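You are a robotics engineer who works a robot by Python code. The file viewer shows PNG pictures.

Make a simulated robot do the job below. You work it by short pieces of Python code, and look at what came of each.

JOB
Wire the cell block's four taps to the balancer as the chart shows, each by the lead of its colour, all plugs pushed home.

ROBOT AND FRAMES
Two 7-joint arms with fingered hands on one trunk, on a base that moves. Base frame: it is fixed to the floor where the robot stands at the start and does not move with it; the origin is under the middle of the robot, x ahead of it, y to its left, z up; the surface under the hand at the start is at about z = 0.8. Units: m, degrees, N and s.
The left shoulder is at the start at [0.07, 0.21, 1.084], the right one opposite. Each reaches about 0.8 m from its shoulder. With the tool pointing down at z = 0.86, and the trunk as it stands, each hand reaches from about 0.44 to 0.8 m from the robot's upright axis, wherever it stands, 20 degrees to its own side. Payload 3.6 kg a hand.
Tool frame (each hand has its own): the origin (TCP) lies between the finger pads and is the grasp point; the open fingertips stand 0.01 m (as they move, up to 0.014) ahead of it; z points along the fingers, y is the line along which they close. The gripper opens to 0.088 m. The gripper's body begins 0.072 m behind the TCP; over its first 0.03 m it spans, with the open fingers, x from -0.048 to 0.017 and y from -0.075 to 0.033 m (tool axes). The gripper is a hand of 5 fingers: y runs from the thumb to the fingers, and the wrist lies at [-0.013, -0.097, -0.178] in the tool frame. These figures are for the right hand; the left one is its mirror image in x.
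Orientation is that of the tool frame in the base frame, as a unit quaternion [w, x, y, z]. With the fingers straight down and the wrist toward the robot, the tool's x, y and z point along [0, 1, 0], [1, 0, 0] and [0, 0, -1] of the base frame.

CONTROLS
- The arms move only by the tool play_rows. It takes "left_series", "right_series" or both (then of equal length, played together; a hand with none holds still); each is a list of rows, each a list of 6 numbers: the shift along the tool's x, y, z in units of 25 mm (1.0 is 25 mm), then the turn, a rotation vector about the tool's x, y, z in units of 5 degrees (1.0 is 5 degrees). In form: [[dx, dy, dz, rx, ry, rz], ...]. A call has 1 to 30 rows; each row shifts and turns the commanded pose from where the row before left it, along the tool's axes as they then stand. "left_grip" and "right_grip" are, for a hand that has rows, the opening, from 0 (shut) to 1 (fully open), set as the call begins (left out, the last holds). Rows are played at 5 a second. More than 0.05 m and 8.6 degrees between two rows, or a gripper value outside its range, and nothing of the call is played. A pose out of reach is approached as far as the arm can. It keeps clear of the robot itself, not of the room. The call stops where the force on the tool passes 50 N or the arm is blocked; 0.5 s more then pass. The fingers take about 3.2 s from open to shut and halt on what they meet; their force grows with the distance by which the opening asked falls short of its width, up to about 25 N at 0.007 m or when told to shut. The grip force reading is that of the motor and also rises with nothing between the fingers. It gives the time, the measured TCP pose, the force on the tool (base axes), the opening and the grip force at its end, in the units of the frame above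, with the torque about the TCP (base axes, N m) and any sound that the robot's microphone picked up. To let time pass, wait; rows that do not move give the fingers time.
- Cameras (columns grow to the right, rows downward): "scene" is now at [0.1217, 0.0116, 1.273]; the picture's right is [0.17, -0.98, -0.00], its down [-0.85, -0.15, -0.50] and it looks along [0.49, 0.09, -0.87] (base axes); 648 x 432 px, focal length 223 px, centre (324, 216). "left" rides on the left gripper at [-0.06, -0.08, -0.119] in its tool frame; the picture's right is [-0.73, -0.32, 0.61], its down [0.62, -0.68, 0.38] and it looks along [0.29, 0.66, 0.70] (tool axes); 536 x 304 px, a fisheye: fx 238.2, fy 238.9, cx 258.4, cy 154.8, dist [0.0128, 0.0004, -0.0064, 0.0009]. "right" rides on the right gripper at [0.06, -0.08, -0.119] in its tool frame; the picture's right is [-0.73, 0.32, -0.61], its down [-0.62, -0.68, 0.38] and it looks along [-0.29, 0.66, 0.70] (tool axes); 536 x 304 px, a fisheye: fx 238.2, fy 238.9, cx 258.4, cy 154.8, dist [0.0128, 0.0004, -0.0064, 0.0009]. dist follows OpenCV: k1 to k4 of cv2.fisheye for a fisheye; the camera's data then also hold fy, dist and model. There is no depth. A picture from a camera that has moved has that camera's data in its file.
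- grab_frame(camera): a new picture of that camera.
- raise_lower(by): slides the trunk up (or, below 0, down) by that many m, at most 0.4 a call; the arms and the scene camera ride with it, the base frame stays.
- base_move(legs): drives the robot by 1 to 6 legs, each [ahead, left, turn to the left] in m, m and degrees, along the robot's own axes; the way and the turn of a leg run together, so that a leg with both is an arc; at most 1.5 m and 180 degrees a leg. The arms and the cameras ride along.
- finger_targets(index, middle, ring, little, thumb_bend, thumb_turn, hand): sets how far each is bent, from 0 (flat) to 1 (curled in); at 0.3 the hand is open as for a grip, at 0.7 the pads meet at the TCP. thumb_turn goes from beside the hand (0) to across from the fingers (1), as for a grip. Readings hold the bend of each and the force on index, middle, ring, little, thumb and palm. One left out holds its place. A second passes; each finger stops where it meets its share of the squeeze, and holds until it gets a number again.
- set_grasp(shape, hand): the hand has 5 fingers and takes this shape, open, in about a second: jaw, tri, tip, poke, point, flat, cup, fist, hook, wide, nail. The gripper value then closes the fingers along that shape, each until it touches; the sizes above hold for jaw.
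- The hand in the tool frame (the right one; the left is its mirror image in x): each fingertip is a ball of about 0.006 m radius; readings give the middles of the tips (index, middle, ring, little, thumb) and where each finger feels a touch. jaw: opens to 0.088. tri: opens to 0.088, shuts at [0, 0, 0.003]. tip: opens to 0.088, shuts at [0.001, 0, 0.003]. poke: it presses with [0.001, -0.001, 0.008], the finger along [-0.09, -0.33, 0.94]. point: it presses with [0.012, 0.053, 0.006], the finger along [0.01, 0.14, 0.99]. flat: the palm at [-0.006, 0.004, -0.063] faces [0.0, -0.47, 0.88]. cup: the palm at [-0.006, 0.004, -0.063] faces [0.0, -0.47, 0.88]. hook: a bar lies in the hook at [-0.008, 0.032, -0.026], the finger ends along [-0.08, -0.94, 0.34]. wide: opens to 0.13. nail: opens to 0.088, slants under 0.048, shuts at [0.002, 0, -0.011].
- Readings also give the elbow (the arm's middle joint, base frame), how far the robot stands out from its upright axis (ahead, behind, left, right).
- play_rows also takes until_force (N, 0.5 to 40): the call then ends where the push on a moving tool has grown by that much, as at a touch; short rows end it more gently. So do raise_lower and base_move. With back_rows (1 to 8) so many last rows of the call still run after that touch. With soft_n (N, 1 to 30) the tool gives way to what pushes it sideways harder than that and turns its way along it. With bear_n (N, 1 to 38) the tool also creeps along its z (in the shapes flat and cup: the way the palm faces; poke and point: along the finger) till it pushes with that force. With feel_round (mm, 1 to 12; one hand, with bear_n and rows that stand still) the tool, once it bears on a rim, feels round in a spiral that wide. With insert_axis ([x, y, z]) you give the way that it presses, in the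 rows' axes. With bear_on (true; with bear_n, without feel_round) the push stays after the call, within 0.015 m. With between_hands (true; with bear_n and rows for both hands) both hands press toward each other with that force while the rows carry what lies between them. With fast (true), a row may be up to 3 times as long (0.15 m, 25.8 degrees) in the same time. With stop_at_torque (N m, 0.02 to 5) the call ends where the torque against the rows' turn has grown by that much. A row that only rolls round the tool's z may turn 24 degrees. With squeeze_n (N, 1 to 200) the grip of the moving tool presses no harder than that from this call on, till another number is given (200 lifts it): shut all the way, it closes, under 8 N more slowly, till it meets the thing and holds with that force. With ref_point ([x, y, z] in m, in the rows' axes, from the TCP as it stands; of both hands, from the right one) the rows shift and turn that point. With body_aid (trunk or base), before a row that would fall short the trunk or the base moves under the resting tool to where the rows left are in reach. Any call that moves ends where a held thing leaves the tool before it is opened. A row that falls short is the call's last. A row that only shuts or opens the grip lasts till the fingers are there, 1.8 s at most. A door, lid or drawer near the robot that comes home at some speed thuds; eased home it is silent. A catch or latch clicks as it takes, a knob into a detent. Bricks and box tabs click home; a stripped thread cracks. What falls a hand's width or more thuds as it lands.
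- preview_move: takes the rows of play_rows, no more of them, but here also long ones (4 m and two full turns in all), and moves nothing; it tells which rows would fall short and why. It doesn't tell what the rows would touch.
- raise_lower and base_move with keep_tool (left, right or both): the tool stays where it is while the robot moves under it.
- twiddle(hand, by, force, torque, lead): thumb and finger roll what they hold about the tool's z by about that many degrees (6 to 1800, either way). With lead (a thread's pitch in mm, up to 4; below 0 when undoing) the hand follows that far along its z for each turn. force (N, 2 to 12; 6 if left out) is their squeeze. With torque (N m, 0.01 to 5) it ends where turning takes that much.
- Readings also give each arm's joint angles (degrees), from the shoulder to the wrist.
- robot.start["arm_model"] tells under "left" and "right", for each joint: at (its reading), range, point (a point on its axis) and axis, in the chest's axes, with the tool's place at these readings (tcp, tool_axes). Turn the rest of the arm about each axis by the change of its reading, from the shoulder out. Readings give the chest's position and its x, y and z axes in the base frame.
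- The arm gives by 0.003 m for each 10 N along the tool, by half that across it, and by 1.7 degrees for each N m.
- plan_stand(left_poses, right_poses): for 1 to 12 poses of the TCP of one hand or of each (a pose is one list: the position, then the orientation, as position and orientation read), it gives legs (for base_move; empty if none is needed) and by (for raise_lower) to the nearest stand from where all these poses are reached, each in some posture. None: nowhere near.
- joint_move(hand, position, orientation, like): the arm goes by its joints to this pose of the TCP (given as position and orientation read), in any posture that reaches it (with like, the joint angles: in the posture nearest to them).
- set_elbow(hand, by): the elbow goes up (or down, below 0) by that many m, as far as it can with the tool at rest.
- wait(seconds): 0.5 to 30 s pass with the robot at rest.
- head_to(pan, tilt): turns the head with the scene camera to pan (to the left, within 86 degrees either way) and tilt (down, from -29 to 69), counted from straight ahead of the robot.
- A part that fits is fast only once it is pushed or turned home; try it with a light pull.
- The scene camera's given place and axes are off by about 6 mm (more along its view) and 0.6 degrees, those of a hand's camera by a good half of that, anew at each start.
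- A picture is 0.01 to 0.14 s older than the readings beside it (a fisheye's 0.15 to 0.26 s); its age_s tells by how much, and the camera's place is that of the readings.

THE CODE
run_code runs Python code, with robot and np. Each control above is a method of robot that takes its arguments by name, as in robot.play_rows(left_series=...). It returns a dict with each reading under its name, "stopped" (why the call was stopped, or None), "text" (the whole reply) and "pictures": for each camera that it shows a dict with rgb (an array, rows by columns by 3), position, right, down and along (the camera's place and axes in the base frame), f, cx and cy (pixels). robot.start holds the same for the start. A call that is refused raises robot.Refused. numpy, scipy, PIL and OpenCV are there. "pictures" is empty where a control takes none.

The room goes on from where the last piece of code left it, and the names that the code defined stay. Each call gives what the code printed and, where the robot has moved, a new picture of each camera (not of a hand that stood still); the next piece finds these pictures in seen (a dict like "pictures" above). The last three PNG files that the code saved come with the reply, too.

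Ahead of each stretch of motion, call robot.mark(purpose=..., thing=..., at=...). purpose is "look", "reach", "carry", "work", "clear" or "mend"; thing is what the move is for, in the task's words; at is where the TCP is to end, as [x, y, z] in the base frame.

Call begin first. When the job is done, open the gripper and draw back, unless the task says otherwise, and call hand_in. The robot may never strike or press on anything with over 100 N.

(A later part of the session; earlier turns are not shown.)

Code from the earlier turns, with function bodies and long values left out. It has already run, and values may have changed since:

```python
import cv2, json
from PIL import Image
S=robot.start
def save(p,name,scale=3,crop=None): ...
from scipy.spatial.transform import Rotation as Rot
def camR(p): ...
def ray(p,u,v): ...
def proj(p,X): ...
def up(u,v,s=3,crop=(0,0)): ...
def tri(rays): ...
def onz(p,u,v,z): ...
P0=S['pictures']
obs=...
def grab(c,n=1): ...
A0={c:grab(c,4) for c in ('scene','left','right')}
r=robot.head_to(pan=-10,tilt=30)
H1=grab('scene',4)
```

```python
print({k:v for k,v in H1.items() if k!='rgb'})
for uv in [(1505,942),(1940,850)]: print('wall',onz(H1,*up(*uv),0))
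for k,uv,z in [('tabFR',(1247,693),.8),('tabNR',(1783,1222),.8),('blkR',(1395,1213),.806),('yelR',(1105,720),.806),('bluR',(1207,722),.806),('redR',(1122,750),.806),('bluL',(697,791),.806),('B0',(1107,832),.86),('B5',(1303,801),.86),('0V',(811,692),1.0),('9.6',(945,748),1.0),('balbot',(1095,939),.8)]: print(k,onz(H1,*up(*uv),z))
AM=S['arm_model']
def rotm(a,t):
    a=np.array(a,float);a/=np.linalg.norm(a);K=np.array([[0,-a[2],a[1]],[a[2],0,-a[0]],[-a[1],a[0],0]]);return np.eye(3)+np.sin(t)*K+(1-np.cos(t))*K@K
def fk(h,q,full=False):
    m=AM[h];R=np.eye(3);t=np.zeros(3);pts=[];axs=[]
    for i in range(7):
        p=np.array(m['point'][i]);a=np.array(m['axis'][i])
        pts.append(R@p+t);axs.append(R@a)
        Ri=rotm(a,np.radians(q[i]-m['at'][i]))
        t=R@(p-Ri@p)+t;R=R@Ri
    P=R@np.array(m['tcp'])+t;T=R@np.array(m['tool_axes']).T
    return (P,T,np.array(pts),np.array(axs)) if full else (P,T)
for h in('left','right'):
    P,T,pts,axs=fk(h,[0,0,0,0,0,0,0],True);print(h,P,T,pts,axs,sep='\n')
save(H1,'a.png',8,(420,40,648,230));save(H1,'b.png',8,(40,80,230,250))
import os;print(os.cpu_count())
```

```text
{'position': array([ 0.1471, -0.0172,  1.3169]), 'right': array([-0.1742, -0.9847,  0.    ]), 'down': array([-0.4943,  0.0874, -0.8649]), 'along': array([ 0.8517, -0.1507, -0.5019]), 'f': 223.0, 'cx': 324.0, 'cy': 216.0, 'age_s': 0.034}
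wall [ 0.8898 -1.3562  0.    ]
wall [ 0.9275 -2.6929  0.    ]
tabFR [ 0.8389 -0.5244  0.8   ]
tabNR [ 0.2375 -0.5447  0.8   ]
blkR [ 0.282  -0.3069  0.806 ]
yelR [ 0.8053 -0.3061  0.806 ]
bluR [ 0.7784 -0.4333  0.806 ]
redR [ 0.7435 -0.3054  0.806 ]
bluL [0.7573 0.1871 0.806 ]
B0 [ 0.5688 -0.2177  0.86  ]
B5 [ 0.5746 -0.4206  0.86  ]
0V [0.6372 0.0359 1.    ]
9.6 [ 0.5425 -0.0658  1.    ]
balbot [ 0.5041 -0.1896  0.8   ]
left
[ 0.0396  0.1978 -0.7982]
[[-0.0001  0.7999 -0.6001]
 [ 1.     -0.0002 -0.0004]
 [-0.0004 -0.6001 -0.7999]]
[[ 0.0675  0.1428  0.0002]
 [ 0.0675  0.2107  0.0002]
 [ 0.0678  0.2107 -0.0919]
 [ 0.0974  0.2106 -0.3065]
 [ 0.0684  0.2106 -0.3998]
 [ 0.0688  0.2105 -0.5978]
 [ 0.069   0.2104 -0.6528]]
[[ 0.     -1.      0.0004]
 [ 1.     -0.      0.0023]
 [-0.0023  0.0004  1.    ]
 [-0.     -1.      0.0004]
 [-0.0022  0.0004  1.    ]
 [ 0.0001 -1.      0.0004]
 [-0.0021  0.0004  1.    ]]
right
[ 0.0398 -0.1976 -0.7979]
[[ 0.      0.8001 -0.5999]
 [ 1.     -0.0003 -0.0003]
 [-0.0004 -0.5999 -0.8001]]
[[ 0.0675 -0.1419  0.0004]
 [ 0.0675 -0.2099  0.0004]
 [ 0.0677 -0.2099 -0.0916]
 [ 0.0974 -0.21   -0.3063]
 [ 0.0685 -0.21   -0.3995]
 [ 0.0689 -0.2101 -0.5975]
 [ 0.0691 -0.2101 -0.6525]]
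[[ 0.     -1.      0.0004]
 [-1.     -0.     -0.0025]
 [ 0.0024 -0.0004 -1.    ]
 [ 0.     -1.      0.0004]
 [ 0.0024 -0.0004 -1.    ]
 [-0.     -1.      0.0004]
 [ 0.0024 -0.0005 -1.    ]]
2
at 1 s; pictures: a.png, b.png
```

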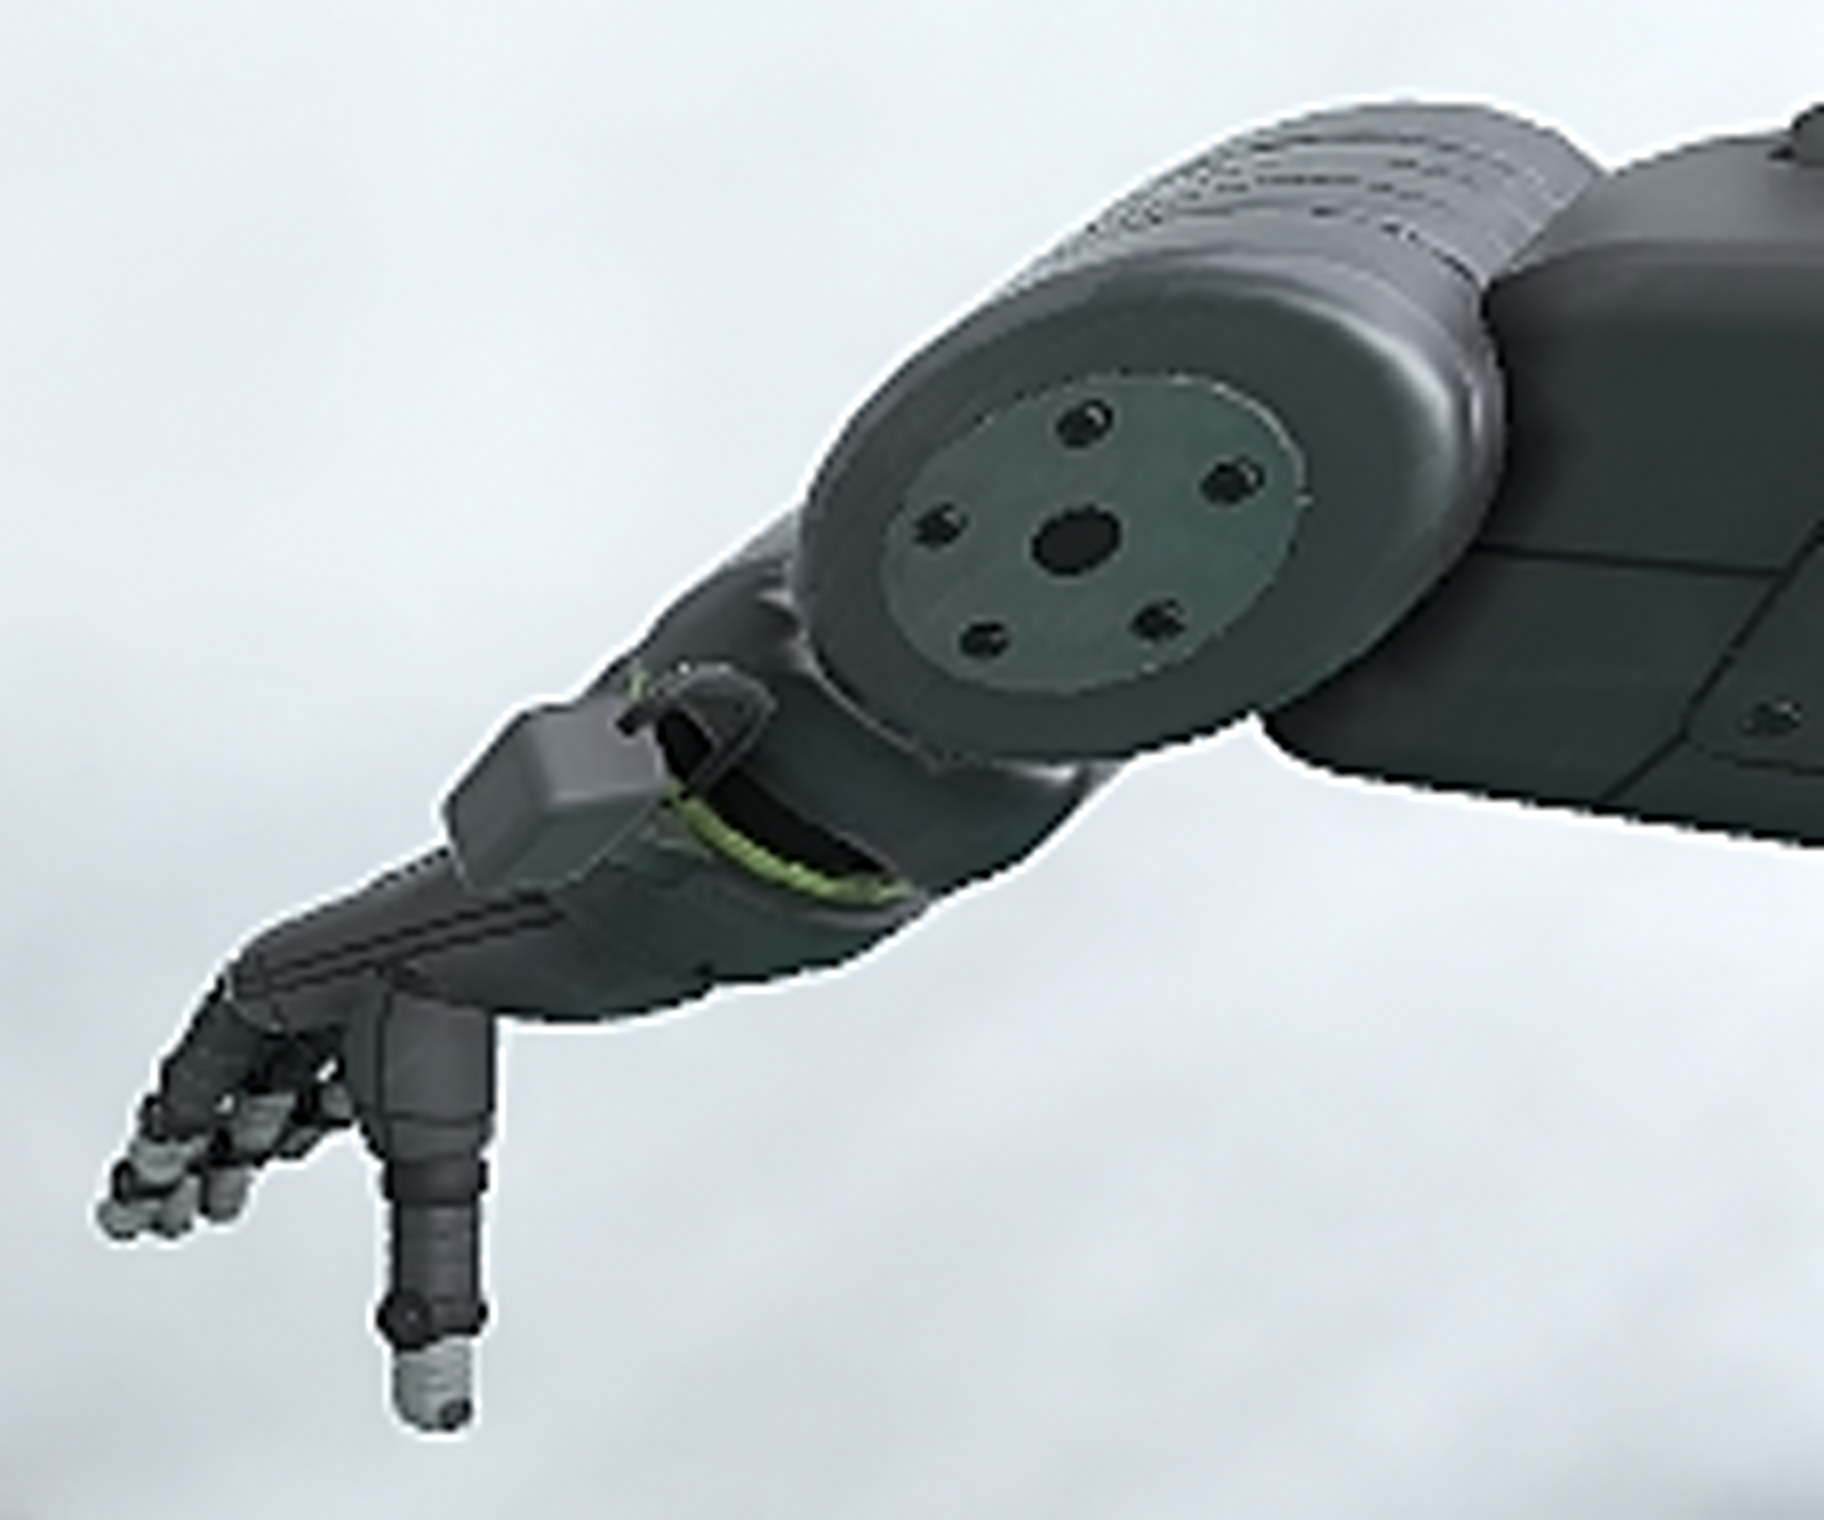

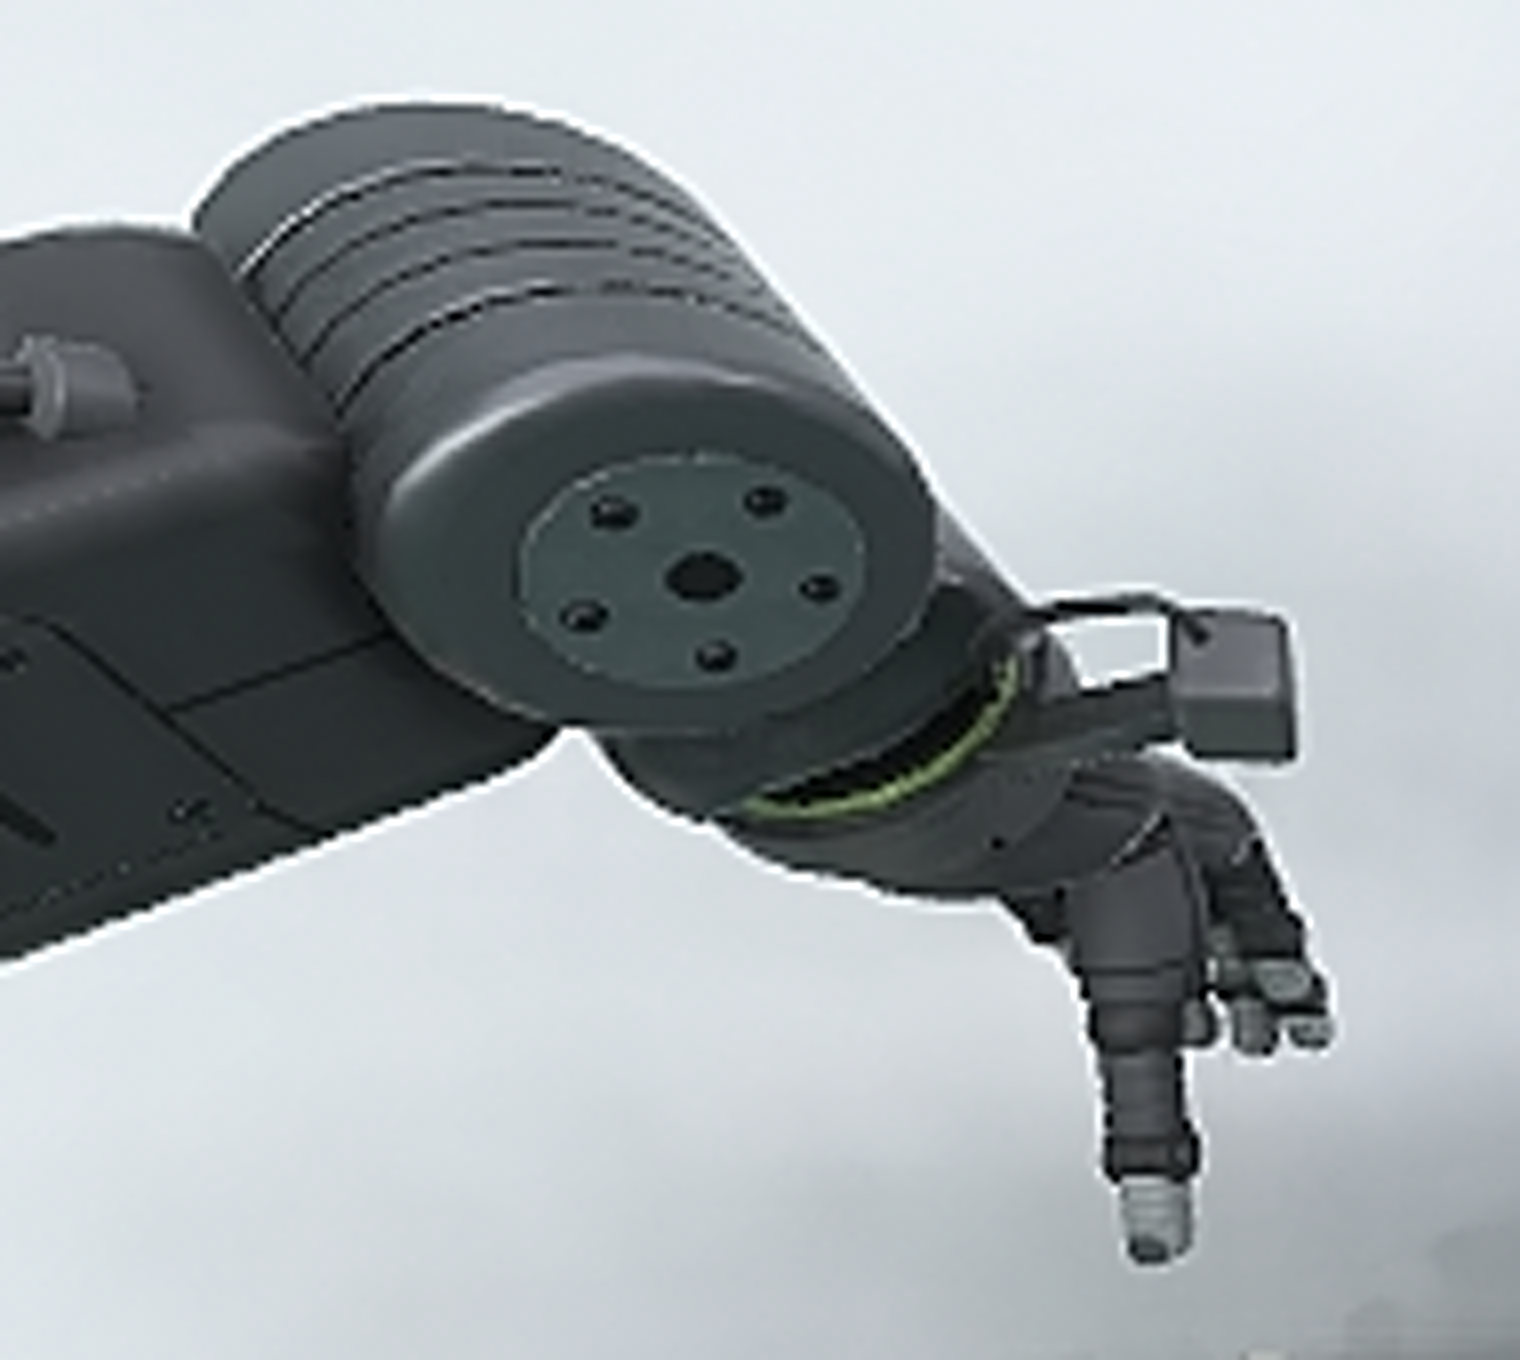

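```python
p=P0['scene']
for uv in [(1292,997),(692,903)]: print('leg',onz(p,*up(*uv),0))
for z in (0.2,0.3,0.4): print('basefront',onz(p,*up(1000,955),z),onz(p,*up(875,950),z),onz(p,*up(1110,995),z))
for z in (1.1,1.15,1.2): print('chestfront',onz(p,*up(1000,980),z),onz(p,*up(360,868),z))
print(tri([ray(P0['scene'],*up(844,240)),ray(H1,*up(598,748)),ray(P0['left'],*up(1020,781))]))
print(onz(p,*up(174,208),1.05),onz(p,*up(861,673),.8),onz(p,*up(368,632),.8),onz(H1,*up(666,1219),.8),onz(H1,*up(694,957),.8))
def qR(q): return Rot.from_quat([q[1],q[2],q[3],q[0]]).as_matrix()
def Rq(R):
    x,y,z,w=Rot.from_matrix(R).as_quat(); return [float(w),float(x),float(y),float(z)]
def pose(r,h): return np.array(r[h+'_position']),qR(r[h+'_orientation'])
def overlay(p,pts,name,scale=3,crop=None,col=(255,0,255)):
    im=np.asarray(p['rgb']).astype(np.uint8); c=crop or (0,0,im.shape[1],im.shape[0])
    im=cv2.resize(im[c[1]:c[3],c[0]:c[2]],None,fx=scale,fy=scale,interpolation=cv2.INTER_CUBIC).copy()
    for X in pts:
        u,v=proj(p,X); cv2.circle(im,(int(round((u-c[0]+.5)*scale-.5)),int(round((v-c[1]+.5)*scale-.5))),3,col,-1)
    Image.fromarray(im).save(name)
P,R=pose(S,'right')
pts=[P+R@np.array(t) for t in S['right_fingertips']]+[P+R@np.array([0,0,.003])+R@np.array([s*np.sin(a),0,np.cos(a)])*l for s in(1,-1) for a in np.radians([55]) for l in (0,.01,.02,.03,.04)]+[P+R@np.array([0,-.012,.003]),P+R@np.array([0,.012,.003])]
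overlay(P0['right'],pts,'a.png')
```

```text
leg [ 0.2715 -0.5081  0.    ]
leg [0.2381 0.5476 0.    ]
basefront [ 0.2297 -0.0086  0.2   ] [0.2045 0.1734 0.2   ] [ 0.2055 -0.1711  0.2   ]
basefront [ 0.2197 -0.0068  0.3   ] [0.1967 0.1583 0.3   ] [ 0.1977 -0.1541  0.3   ]
basefront [ 0.2096 -0.0049  0.4   ] [0.189  0.1432 0.4   ] [ 0.1899 -0.1371  0.4   ]
chestfront [0.1339 0.0075 1.1   ] [0.1309 0.1698 1.1   ]
chestfront [0.1304 0.0087 1.15  ] [0.1283 0.1241 1.15  ]
chestfront [0.1268 0.0099 1.2   ] [0.1256 0.0784 1.2   ]
(array([0.5096, 0.1571, 1.0539]), [1.8, 2.9, 2.0])
[0.4754 0.5803 1.05  ] [0.3538 0.144  0.8   ] [0.3202 0.5568 0.8   ] [0.3601 0.1395 0.8   ] [0.5472 0.1552 0.8   ]
at 1 s; pictures: a.png
```

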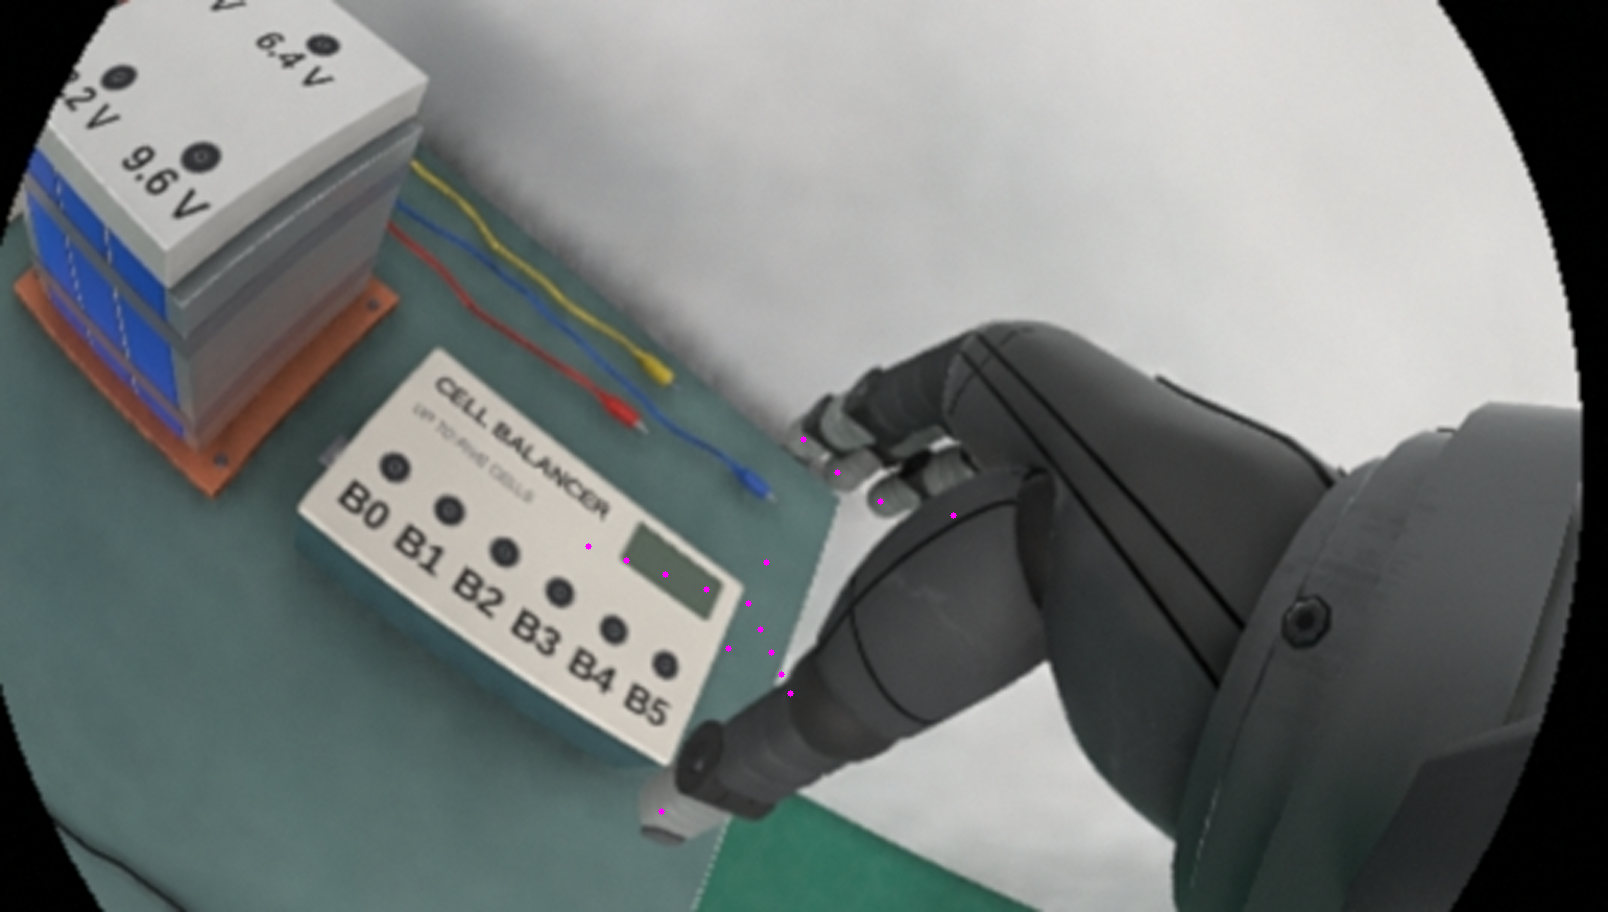

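```python
def Rx(t):c,s=np.cos(t),np.sin(t);return np.array([[1,0,0],[0,c,-s],[0,s,c]])
def Ry(t):c,s=np.cos(t),np.sin(t);return np.array([[c,0,s],[0,1,0],[-s,0,c]])
def Rz(t):c,s=np.cos(t),np.sin(t);return np.array([[c,-s,0],[s,c,0],[0,0,1]])
rad=np.radians
def unit(v): v=np.array(v,float);return v/np.linalg.norm(v)
SG={'left':1,'right':-1}
U0=np.array([.03,0,-.3067]);F0=np.array([-.0286,0,-.2913]);T0=np.array([[0,.8,-.6],[1,0,0],[0,-.6,-.8]])
RNG=np.array(AM['left']['range'])
def WT(h): return np.array([.0126*SG[h],-.097,-.178])
def ik(h,P,R,stand,psis):
    # stand=(x,y,yaw_deg,chest z); returns list of (psi,q,S,E,W,ax6) in base frame
    s=SG[h];Rb=Rz(rad(stand[2]));c=np.array([stand[0],stand[1],stand[3]])
    Sh=np.array([.0675,.2103*s,0]);W=Rb.T@(P+R@WT(h)-c);Rt=Rb.T@R;v=W-Sh;D=np.linalg.norm(v)
    lu,lf=np.linalg.norm(U0),np.linalg.norm(F0);cs=(D*D-lu*lu-lf*lf)/(2*lu*lf)
    if abs(cs)>1:return []
    q4=np.arccos(cs)+np.arctan2(.03,.3067)+np.arctan2(.0286,.2913)
    v0=U0+Ry(-q4)@F0;a0=unit(v0);b0=unit(U0-a0*(U0@a0));M0=np.stack([a0,b0,np.cross(a0,b0)],1)
    a=v/D;e1=np.array([0,s,0.]);e1=unit(e1-a*(a@e1));e2=s*np.cross(a,e1);out=[]
    for psi in psis:
        b=np.cos(rad(psi))*e1+np.sin(rad(psi))*e2
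        Rs=np.stack([a,b,np.cross(a,b)],1)@M0.T
        # Rs=Ry(-q1)Rx(s q2)Rz(s q3)
        B=np.arcsin(np.clip(-Rs[1,2],-1,1));A=np.arctan2(Rs[0,2],Rs[2,2]);C=np.arctan2(Rs[1,0],Rs[1,1])
        Rw=(Rs@Ry(-q4)).T@Rt@T0.T
        b6=np.arccos(np.clip(Rw[2,2],-1,1));a5=np.arctan2(Rw[1,2],Rw[0,2]);c7=np.arctan2(Rw[2,1],-Rw[2,0])
        for (A_,B_,C_) in((A,B,C),(A+np.pi,np.pi-B,C+np.pi)):
            for (a_,b_,c_) in((a5,b6,c7),(a5+np.pi,-b6,c7+np.pi)):
                q=(np.degrees([-A_,s*B_,s*C_,q4,s*a_,-b_,s*c_])+180)%360-180
                mg=np.min(np.minimum(q-RNG[:,0],RNG[:,1]-q))
                if mg>0: out.append(dict(psi=psi,q=q,mg=mg,S=Rb@Sh+c,E=Rb@(Sh+Rs@U0)+c,W=Rb@W+c,ax6=Rb@Rs@Ry(-q4)@Rz(a_)@np.array([0,1,0]),E2=Rb@(Sh+Rs@(U0+Ry(-q4)@np.array([-.029,0,-.06])))+c))
    return out
def sdbox(X,c,hs,R=np.eye(3)):
    d=np.abs((X-c)@R)-hs;return np.linalg.norm(np.maximum(d,0),axis=1)+np.minimum(d.max(1),0)
cb=np.array([.356,.142,.8]);ct=np.array([.5096,.157,1.054]);cy=unit([-.034,.418,0]);cu=unit(ct-cb);cu=unit(cu-cy*(cu@cy))
OBS={'table':(np.array([.53,.3,.78]),np.array([.31,.84,.02]),np.eye(3)),'wall':(np.array([1.355,0,1]),np.array([.5,3,2]),Rz(rad(1.6))),
'block':(np.array([.589,-.013,.9]),np.array([.09,.086,.1]),Rz(rad(1.6))),'bal':(np.array([.585,-.319,.83]),np.array([.073,.134,.03]),Rz(rad(1.6))),
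'chart':((cb+ct)/2+cy*.21,np.array([.15,.21,.003]),np.stack([cu,cy,np.cross(cu,cy)],1))}
SOCK={'0V':[.640,.037,1.0],'3.2':[.540,.011,1.0],'6.4':[.642,-.037,1.0],'9.6':[.542,-.064,1.0]}
for i in range(6):SOCK['B%d'%i]=[.566+.0012*i,-.216-.041*i,.859]
def handsph(h):
    L=[(.064,-.088,-.127,.02)]+[(-.0126,-.097+.6*t,-.178+.8*t,r) for t,r in((.04,.04),(.07,.037),(.095,.033))]
    for x in(.002,-.016,-.033):
        L+=[(x,-.02,-.088,.018),(x,.003,-.075,.015),(x,.022,-.058,.013)]
    L+=[(0,-.03,-.06,.015),(0,-.027,-.035,.01),(.004,.026,-.025,.009),(-.01,.01,-.022,.008),(-.025,.008,-.026,.008),(-.04,.005,-.036,.008)]
    L=np.array(L);L[:,0]*=-SG[h];return L
def clear(X,r,obs=None):
    obs=obs or OBS;best=(9,None,None)
    for k,(c,hs,R) in obs.items():
        d=sdbox(X,c,hs,R)-r;i=d.argmin()
        if d[i]<best[0]:best=(round(float(d[i]),3),k,int(i))
    return best
def handclear(h,P,R,obs=None,n=None):
    L=handsph(h)[:n];return clear(P+L[:,:3]@R.T,L[:,3],obs)
def armsph(s):
    t=np.linspace(0,1,7)[:,None]
    X=np.vstack([s['W']+s['ax6']*.03,s['W']-s['ax6']*.03,s['W']+(s['E2']-s['W'])*(.15+.85*t),s['E']+(s['S']-s['E'])*t]);r=np.r_[.042,.042,[.05]*7,[.055]*7];return X,r
def armclear(s,obs=None): return clear(*armsph(s),obs)
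RD=np.array([[0,1,0],[1,0,0],[0,0,-1.]])
def ori(tilt,yaw=0,roll=0): # tilt>0: fingers point toward +y ; roll>0: fingers point forward
    return Rz(rad(yaw))@Ry(rad(-roll))@Rx(rad(tilt))@RD
def best(h,P,R,stand,obs=None):
    sols=ik(h,np.array(P),R,stand,range(-90,121,10))
    if not sols:return None
    sc=[(min(armclear(s,obs)[0]/.04,s['mg']/15),i) for i,s in enumerate(sols)];s=sols[max(sc)[1]]
    return s['psi'],s['q'].round(),round(s['mg']),armclear(s,obs)
for h in('left','right'):
    P,R=pose(S,h);sols=ik(h,P,R,(0.003,-.001,0,1.083),range(-90,121,1));s=min(sols,key=lambda s:np.abs(s['q']-S[h+'_joint angles']).sum());print(s['psi'],s['q'],S[h+'_joint angles'])
PL={'blkR':[.28,-.306,.81],'blkL':[.258,.319,.81],'yelR':[.805,-.308,.81],'bluR':[.778,-.433,.81],'redR':[.744,-.306,.81],'yelL':[.795,.32,.81],'bluL':[.76,.19,.81],'redL':[.72,.322,.81]}
for k,P in PL.items():
    h='right' if k[-1]=='R' else 'left'
    for tilt in(30,40):
        R=ori(tilt*SG[h]);print(k,tilt,handclear(h,np.array(P),R,n=13))
        for st in ([(0,0,0,1.3),(0,0,0,1.39),(-.1,0,0,1.25)] if k[:3]=='blk' else [(.15,0,0,1.2),(.15,0,0,1.3),(.22,0,0,1.3)]):
            print('   ',st,best(h,P,R,st))
```

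```text
4 [120.505   43.9326 -95.5501  97.2359  84.2619 -80.8162  53.9817] [120.6, 44.0, -95.3, 97.9, 83.9, -80.9, 54.7]
38 [ -0.9362 128.5714  20.1806 107.5058 114.4966 -60.5212  30.3776] [-0.5, 128.6, 19.9, 107.8, 114.5, -60.3, 30.6]
blkR 30 (0.046, 'table', 6)
    (0, 0, 0, 1.3) (-70, array([-38.,  18.,  -8., 120., -34., -55.,  24.]), 24, (0.116, 'table', 0))
    (0, 0, 0, 1.39) (-70, array([-31.,  16., -12.,  98., -44., -44.,  38.]), 35, (0.116, 'table', 0))
    (-0.1, 0, 0, 1.25) (-90, array([-20.,   2.,   2., 119., -24., -61.,  -7.]), 20, (0.119, 'table', 0))
blkR 40 (0.04, 'table', 6)
    (0, 0, 0, 1.3) (-80, array([-37.,   8.,  -7., 117., -49., -52.,  19.]), 27, (0.097, 'table', 0))
    (0, 0, 0, 1.39) (-70, array([ -29.,   13.,  -15.,   94.,  122.,   49., -139.]), 32, (0.099, 'table', 1))
    (-0.1, 0, 0, 1.25) (-90, array([-20.,  -1.,  -1., 116., -39., -58.,  -4.]), 22, (0.099, 'table', 0))
blkL 30 (0.046, 'table', 6)
    (0, 0, 0, 1.3) (-60, array([-41.,  28., -12., 121., -35., -57.,  35.]), 23, (0.124, 'table', 1))
    (0, 0, 0, 1.39) (-60, array([-33.,  25., -18., 100., -45., -47.,  48.]), 33, (0.125, 'table', 1))
    (-0.1, 0, 0, 1.25) (-90, array([-24.,   3.,   4., 122., -22., -59.,  -7.]), 22, (0.125, 'table', 1))
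blkL 40 (0.04, 'table', 6)
    (0, 0, 0, 1.3) (-70, array([-40.,  17., -11., 118., -48., -56.,  28.]), 25, (0.107, 'table', 1))
    (0, 0, 0, 1.39) (-70, array([ -33.,   15.,  -14.,   96.,  121.,   48., -136.]), 33, (0.109, 'table', 0))
    (-0.1, 0, 0, 1.25) (-90, array([-24.,   0.,   1., 119., -37., -57.,  -4.]), 23, (0.106, 'table', 1))
yelR 30 (0.023, 'wall', 6)
    (0.15, 0, 0, 1.2) (0, array([ 65.,  33., -90.,  62.,  26., -58.,  46.]), 23, (0.054, 'bal', 0))
    (0.15, 0, 0, 1.3) (-90, array([ 41.,   2.,   1.,  32., -38., -37.,  12.]), 25, (0.062, 'bal', 0))
    (0.22, 0, 0, 1.3) (-90, array([ 20.,   2.,   1.,  66., -29., -48.,   1.]), 25, (0.065, 'bal', 2))
yelR 40 (0.022, 'wall', 6)
    (0.15, 0, 0, 1.2) (-60, array([ 38.,  13., -27.,  59., -20., -64.,  13.]), 17, (0.043, 'bal', 7))
    (0.15, 0, 0, 1.3) (-70, array([  47.,    2.,  -20.,   17.,  136.,   39., -147.]), 15, (0.04, 'bal', 1))
    (0.22, 0, 0, 1.3) (-90, array([ 21.,  -1.,  -0.,  61., -45., -48.,   8.]), 22, (0.047, 'block', 0))
bluR 30 (0.023, 'bal', 0)
    (0.15, 0, 0, 1.2) (-60, array([ 33.,  29., -18.,  64.,   3., -56.,   1.]), 25, (0.055, 'bal', 6))
    (0.15, 0, 0, 1.3) (-90, array([ 36.,  14.,   4.,  36., -18., -32.,  -7.]), 34, (0.059, 'bal', 0))
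    (0.22, 0, 0, 1.3) (-90, array([ 17.,  13.,   9.,  66., -12., -43., -13.]), 36, (0.061, 'bal', 0))
bluR 40 (0.013, 'bal', 0)
    (0.15, 0, 0, 1.2) (-70, array([ 30.,  21., -11.,  64., -15., -55.,  -2.]), 26, (0.036, 'bal', 6))
    (0.15, 0, 0, 1.3) (-90, array([ 37.,  11.,   3.,  33., -40., -31.,   7.]), 31, (0.034, 'bal', 0))
    (0.22, 0, 0, 1.3) (-90, array([ 17.,  11.,   7.,  65., -29., -41.,  -5.]), 34, (0.039, 'bal', 0))
redR 30 (0.008, 'bal', 0)
    (0.15, 0, 0, 1.2) (30, array([  85.,   36., -128.,   83.,   34.,  -58.,   74.]), 19, (0.049, 'bal', 0))
    (0.15, 0, 0, 1.3) (-90, array([ 22.,   2.,   1.,  63., -30., -48.,   2.]), 25, (0.053, 'bal', 0))
    (0.22, 0, 0, 1.3) (-90, array([  7.,   2.,   1.,  83., -28., -52.,  -2.]), 25, (0.054, 'bal', 0))
redR 40 (-0.01, 'bal', 0)
    (0.15, 0, 0, 1.2) (30, array([  82.,   32., -126.,   80., -150.,   67., -110.]), 14, (0.033, 'bal', 1))
    (0.15, 0, 0, 1.3) (40, array([  70.,   20., -133.,   58., -150.,   56., -102.]), 14, (0.035, 'bal', 1))
    (0.22, 0, 0, 1.3) (-90, array([  8.,  -1.,  -1.,  79., -43., -51.,   4.]), 22, (0.032, 'bal', 0))
yelL 30 (0.016, 'wall', 12)
    (0.15, 0, 0, 1.2) (40, array([  87.,   27., -136.,   66., -135.,   46., -110.]), 11, (0.043, 'chart', 7))
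    (0.15, 0, 0, 1.3) (40, array([  68.,   17., -132.,   39., -136.,   36., -112.]), 15, (0.037, 'chart', 7))
    (0.22, 0, 0, 1.3) (20, array([  64.,   35., -114.,   68.,   20.,  -53.,   74.]), 28, (0.057, 'chart', 7))
yelL 40 (0.016, 'wall', 12)
    (0.15, 0, 0, 1.2) (40, array([  84.,   24., -135.,   63., -139.,   55., -113.]), 12, (0.035, 'chart', 8))
    (0.15, 0, 0, 1.3) (40, array([  64.,   12., -131.,   31., -140.,   43., -116.]), 16, (0.021, 'chart', 7))
    (0.22, 0, 0, 1.3) (30, array([  67.,   27., -124.,   65.,   22.,  -60.,   76.]), 21, (0.066, 'chart', 7))
bluL 30 (-0.024, 'block', 0)
    (0.15, 0, 0, 1.2) (30, array([  81.,   21., -122.,   75., -141.,   66., -107.]), 15, (-0.006, 'block', 1))
    (0.15, 0, 0, 1.3) (20, array([  62.,   14., -110.,   52., -154.,   58., -111.]), 10, (-0.005, 'block', 0))
    (0.22, 0, 0, 1.3) (10, array([  55.,   25., -101.,   75.,   13.,  -73.,   72.]), 8, (-0.005, 'block', 0))
bluL 40 (-0.025, 'block', 0)
    (0.15, 0, 0, 1.2) (40, array([  83.,   13., -130.,   70., -138.,   71., -107.]), 10, (-0.031, 'block', 1))
    (0.15, 0, 0, 1.3) (30, array([  63.,    6., -119.,   43., -150.,   62., -112.]), 14, (-0.03, 'block', 1))
    (0.22, 0, 0, 1.3) (10, array([  53.,   20., -100.,   69.,   10.,  -80.,   67.]), 1, (-0.03, 'block', 0))
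redL 30 (0.046, 'table', 6)
    (0.15, 0, 0, 1.2) (40, array([  93.,   35., -142.,   89., -146.,   55.,  -96.]), 5, (0.02, 'chart', 5))
    (0.15, 0, 0, 1.3) (40, array([  75.,   29., -137.,   70., -153.,   49.,  -92.]), 10, (0.021, 'chart', 5))
    (0.22, 0, 0, 1.3) (30, array([  72.,   40., -130.,   88.,   15.,  -61.,   90.]), 17, (0.038, 'chart', 5))
redL 40 (0.04, 'table', 6)
    (0.15, 0, 0, 1.2) (40, array([  89.,   32., -139.,   87., -148.,   65., -100.]), 8, (0.015, 'chart', 6))
    (0.15, 0, 0, 1.3) (40, array([  72.,   25., -135.,   66., -153.,   58.,  -97.]), 11, (0.015, 'chart', 6))
    (0.22, 0, 0, 1.3) (30, array([  68.,   36., -128.,   85.,   15.,  -71.,   85.]), 10, (0.034, 'chart', 6))
at 1 s; pictures: none, as the robot has not moved
```

```python
robot.mark(purpose="reach",thing="the black lead's right plug",at=[.28,-.306,.81])
r=robot.set_grasp(shape='tip',hand='right')
def show(r,h):
    print('t',r['time_s'],'stopped',r['stopped'])
    for l in r['text'].split('\n'):
        if l.startswith(h) or not (l.startswith(('left','right','time_s','trunk','stands','chest axes','head'))): print('  ',l)
show(r,'right')
H2=grab('scene',3);save(H2,'a.png',12,(420,110,540,230))
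```

```text
t 2.2 stopped None
   right_position: [0.4682, -0.3232, 1.1392]
   right_orientation: [0.0, 0.707, 0.707, -0.001]
   right_contact_force: [-0.3, -0.1, 0.6]
   right_moment: [0.0, 0.02, 0.0]
   right_opening: 0.0859
   right_grip_force: 0.1
   right_shape: tip
   right_bend: [0.31, 0.92, 0.93, 0.91, 0.33, 0.97]
   right_finger forces: [0.0, 0.0, 0.0, 0.1, 0.0, 0.1]
   right_fingertips: [[0.0001, 0.0482, 0.002], [-0.0081, -0.0033, -0.0376], [-0.0214, -0.0057, -0.0434], [-0.0307, -0.008, -0.046], [-0.0001, -0.0504, 0.0014]]
   right_joint angles: [-0.6, 128.7, 20.0, 107.8, 114.6, -60.3, 30.6]
   right_elbow: [0.1002, -0.4441, 1.2839]
   robot x, y, heading: [-0.0023, -0.0023, 0.3]
   chest position: [0.0025, -0.0012, 1.0854]
at 2 s; pictures: scene, a.png
```

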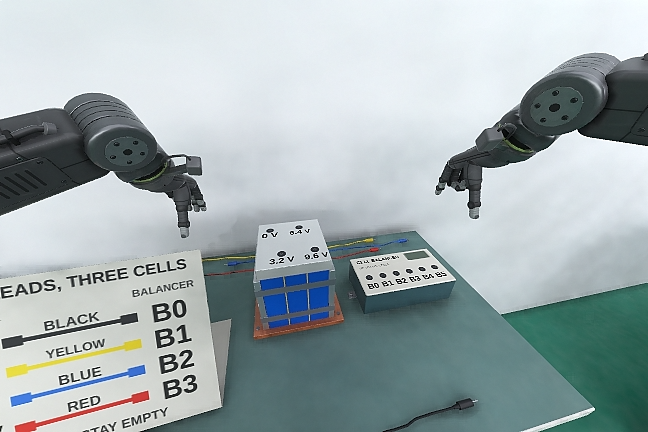

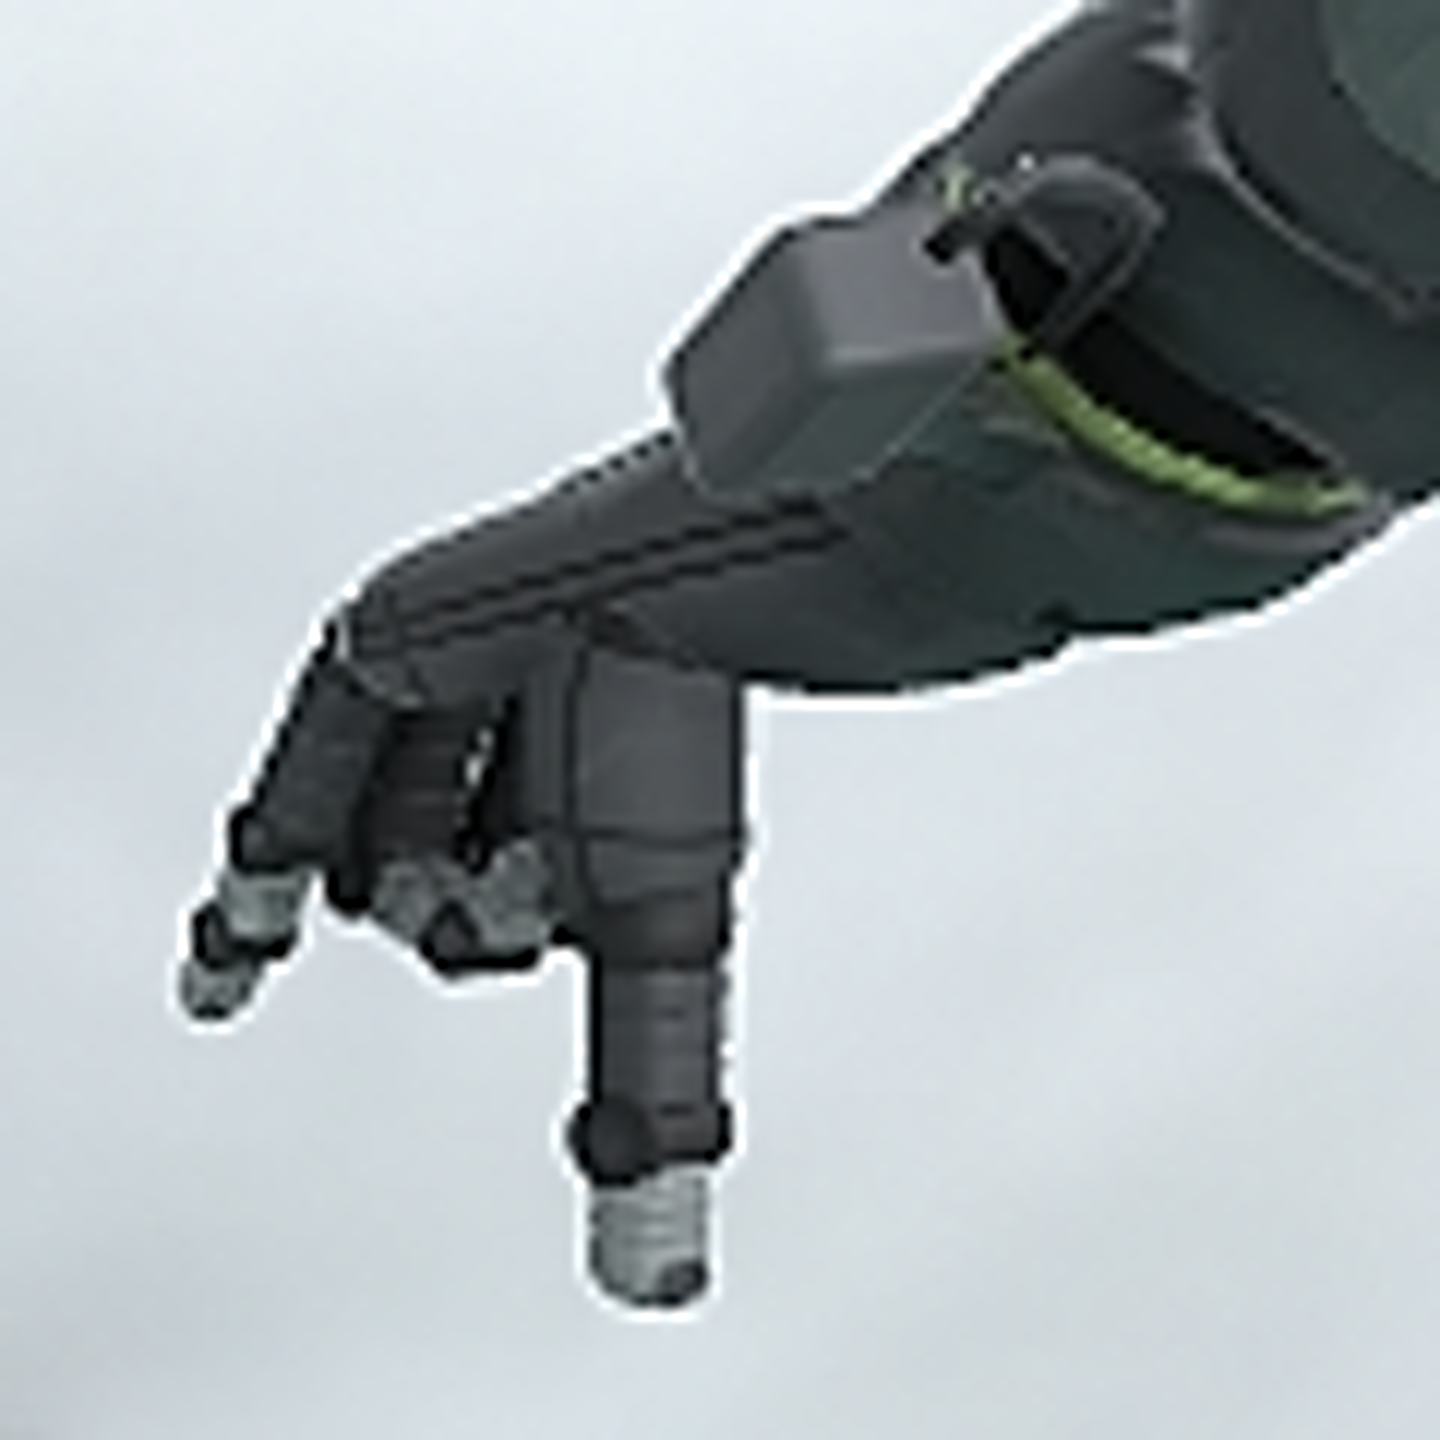

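```python
def handsph(h):
    L=[(.064,-.088,-.127,.02)]+[(-.0126,-.097+.6*t,-.178+.8*t,r) for t,r in((.04,.04),(.07,.037),(.095,.033))]
    for x in(.002,-.016,-.033):
        L+=[(x,-.02,-.088,.018),(x,.003,-.075,.015),(x,.022,-.058,.013)]
    L+=[(0,-.03,-.06,.015),(0,-.027,-.035,.01),(.004,.026,-.025,.009),(-.009,.012,-.026,.008),(-.023,.01,-.03,.008),(-.036,.005,-.038,.008)]
    L=np.array(L);L[:,0]*=-SG[h];return L
def rng(h,P,R,st):
    so=ik(h,np.array(P),R,st,range(-90,121,10))
    return [(s['psi'],int(s['q'][5]),int(s['mg']),int(armclear(s)[0]*1000)) for s in so if s['q'][5]<0], [(s['psi'],int(s['q'][5]),int(s['mg']),int(armclear(s)[0]*1000)) for s in so if s['q'][5]>0]
for z in(1.25,1.32):
    print(z,'pick',*rng('right',PL['blkR'],ori(-35),(0,0,0,z)),sep='\n')
    print(z,'pre',*rng('right',np.array(PL['blkR'])+[0,0,.06],ori(-35),(0,0,0,z)),sep='\n')
    for yaw in(0,-30,-60):
        P=np.array(SOCK['B0'])+[0,0,.025];print(z,'ins',yaw,handclear('right',P,ori(55,yaw)),*rng('right',P,ori(55,yaw),(0,0,0,z)),sep='\n')
```

```text
1.25
pick
[(-90, -52, 14, 108), (-80, -57, 14, 107), (-70, -62, 14, 107), (-60, -68, 12, 107), (-50, -73, 7, 107), (-40, -78, 2, 108)]
[(-80, 57, 1, 107), (-70, 62, 10, 107), (-60, 68, 12, 107), (-50, 73, 7, 107), (-40, 78, 2, 108)]
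1.25
pre
[(-90, -61, 2, 169), (-80, -66, 2, 167), (-70, -71, 2, 166), (-60, -76, 2, 165)]
[(-70, 71, 2, 166), (-60, 76, 2, 165)]
1.25
ins
0
(0.008, 'bal', 18)
[(-90, -67, 13, 60), (-80, -61, 19, 60), (-70, -55, 25, 60), (-60, -49, 31, 60), (-50, -43, 37, 60), (-40, -37, 43, 60), (-30, -31, 45, 60), (-20, -26, 31, 61), (-10, -22, 13, 63), (10, -21, 1, 72), (20, -24, 22, 77), (30, -28, 12, 81), (40, -34, 0, 83), (120, -80, 0, 80)]
[(-20, 26, 5, 61), (-10, 22, 17, 63), (0, 21, 33, 67), (10, 21, 40, 72), (20, 24, 25, 77), (30, 28, 12, 81), (40, 34, 0, 83), (120, 80, 0, 80)]
1.25
ins
-30
(0.008, 'bal', 18)
[(-90, -45, 30, 88), (-80, -40, 38, 94), (-70, -35, 45, 102), (-60, -30, 48, 108), (-50, -26, 48, 111), (-40, -23, 48, 115), (-30, -20, 48, 114), (-20, -20, 41, 110), (-10, -21, 20, 107), (0, -24, 2, 105), (20, -32, 9, 104), (30, -36, 8, 104)]
[(-90, 45, 23, 88), (-80, 40, 23, 94), (-70, 35, 22, 102), (-60, 30, 20, 108), (-50, 26, 15, 111), (-40, 23, 7, 115), (0, 24, 9, 105), (10, 27, 16, 104), (20, 32, 21, 104), (30, 36, 8, 104)]
1.25
ins
-60
(0.008, 'bal', 18)
[(-90, -41, 22, 87), (-80, -43, 30, 89), (-70, -46, 34, 93), (-60, -49, 31, 101), (-50, -52, 28, 111), (-40, -55, 25, 109), (-30, -58, 22, 108), (-20, -60, 17, 107), (-10, -63, 9, 106), (0, -65, 0, 103), (20, -68, 0, 97), (30, -69, 9, 94), (40, -69, 4, 93)]
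[(-90, 41, 1, 87), (-80, 43, 3, 89), (-70, 46, 4, 93), (-60, 49, 5, 101), (-50, 52, 5, 111), (-40, 55, 4, 109), (-30, 58, 3, 108), (-20, 60, 2, 107), (-10, 63, 0, 106)]
1.32
pick
[(-90, -42, 23, 107), (-80, -48, 29, 107), (-70, -54, 26, 107), (-60, -59, 21, 107), (-50, -65, 15, 108), (-40, -70, 10, 109), (-40, -70, 0, 109), (-30, -75, 5, 110), (-30, -75, 5, 110), (-20, -80, 0, 112)]
[(-90, 42, 2, 107), (-80, 48, 11, 107), (-70, 54, 19, 107), (-60, 59, 21, 107), (-50, 65, 15, 108), (-40, 70, 10, 109), (-40, 70, 0, 109), (-30, 75, 5, 110), (-30, 75, 5, 110), (-20, 80, 0, 112)]
1.32
pre
[(-90, -50, 16, 167), (-80, -56, 16, 166), (-70, -61, 16, 165), (-60, -67, 13, 165), (-50, -72, 8, 165), (-40, -77, 3, 165)]
[(-80, 56, 2, 166), (-70, 61, 11, 165), (-60, 67, 13, 165), (-50, 72, 8, 165), (-40, 77, 3, 165)]
1.32
ins
0
(0.008, 'bal', 18)
[(-90, -60, 20, 61), (-80, -56, 24, 61), (-70, -51, 29, 61), (-60, -46, 34, 61), (-50, -41, 39, 62), (-40, -37, 41, 62), (-30, -33, 28, 63), (-20, -30, 13, 65), (10, -29, 6, 75), (20, -31, 22, 78), (30, -35, 18, 80), (40, -39, 6, 82), (120, -76, 0, 79)]
[(-90, 60, 10, 61), (-80, 56, 9, 61), (-70, 51, 9, 61), (-60, 46, 10, 61), (-50, 41, 12, 62), (-40, 37, 15, 62), (-30, 33, 20, 63), (-20, 30, 28, 65), (-10, 28, 37, 68), (0, 28, 47, 71), (10, 29, 43, 75), (20, 31, 30, 78), (30, 35, 18, 80), (40, 39, 6, 82), (120, 76, 0, 79)]
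1.32
ins
-30
(0.008, 'bal', 18)
[(-90, -34, 31, 104), (-80, -29, 37, 104), (-70, -23, 43, 105), (-60, -19, 50, 106), (-50, -14, 56, 109), (-40, -11, 61, 115), (-30, -11, 45, 111), (-20, -13, 15, 107), (0, -22, 2, 104), (10, -27, 12, 104), (20, -32, 21, 104), (30, -37, 14, 105), (40, -42, 3, 106)]
[(-90, 34, 9, 104), (-80, 29, 17, 104), (-70, 23, 27, 105), (-60, 19, 29, 106), (-50, 14, 19, 109), (-40, 11, 1, 115), (-20, 13, 14, 107), (-10, 17, 26, 105), (0, 22, 32, 104), (10, 27, 34, 104), (20, 32, 27, 104), (30, 37, 14, 105), (40, 42, 3, 106)]
1.32
ins
-60
(0.008, 'bal', 18)
[(-90, -28, 22, 99), (-80, -31, 29, 104), (-70, -35, 36, 108), (-60, -38, 42, 110), (-50, -42, 33, 109), (-40, -46, 25, 108), (-30, -50, 16, 107), (-20, -53, 8, 106), (-10, -56, 1, 103), (20, -64, 5, 95), (30, -65, 13, 93), (40, -67, 8, 92)]
[(-90, 28, 8, 99), (-80, 31, 12, 104), (-70, 35, 14, 108), (-60, 38, 16, 110), (-50, 42, 16, 109), (-40, 46, 15, 108), (-30, 50, 13, 107), (-20, 53, 11, 106), (-10, 56, 9, 103), (0, 59, 6, 100), (10, 62, 3, 97)]
at 2 s; pictures: none, as the robot has not moved
```

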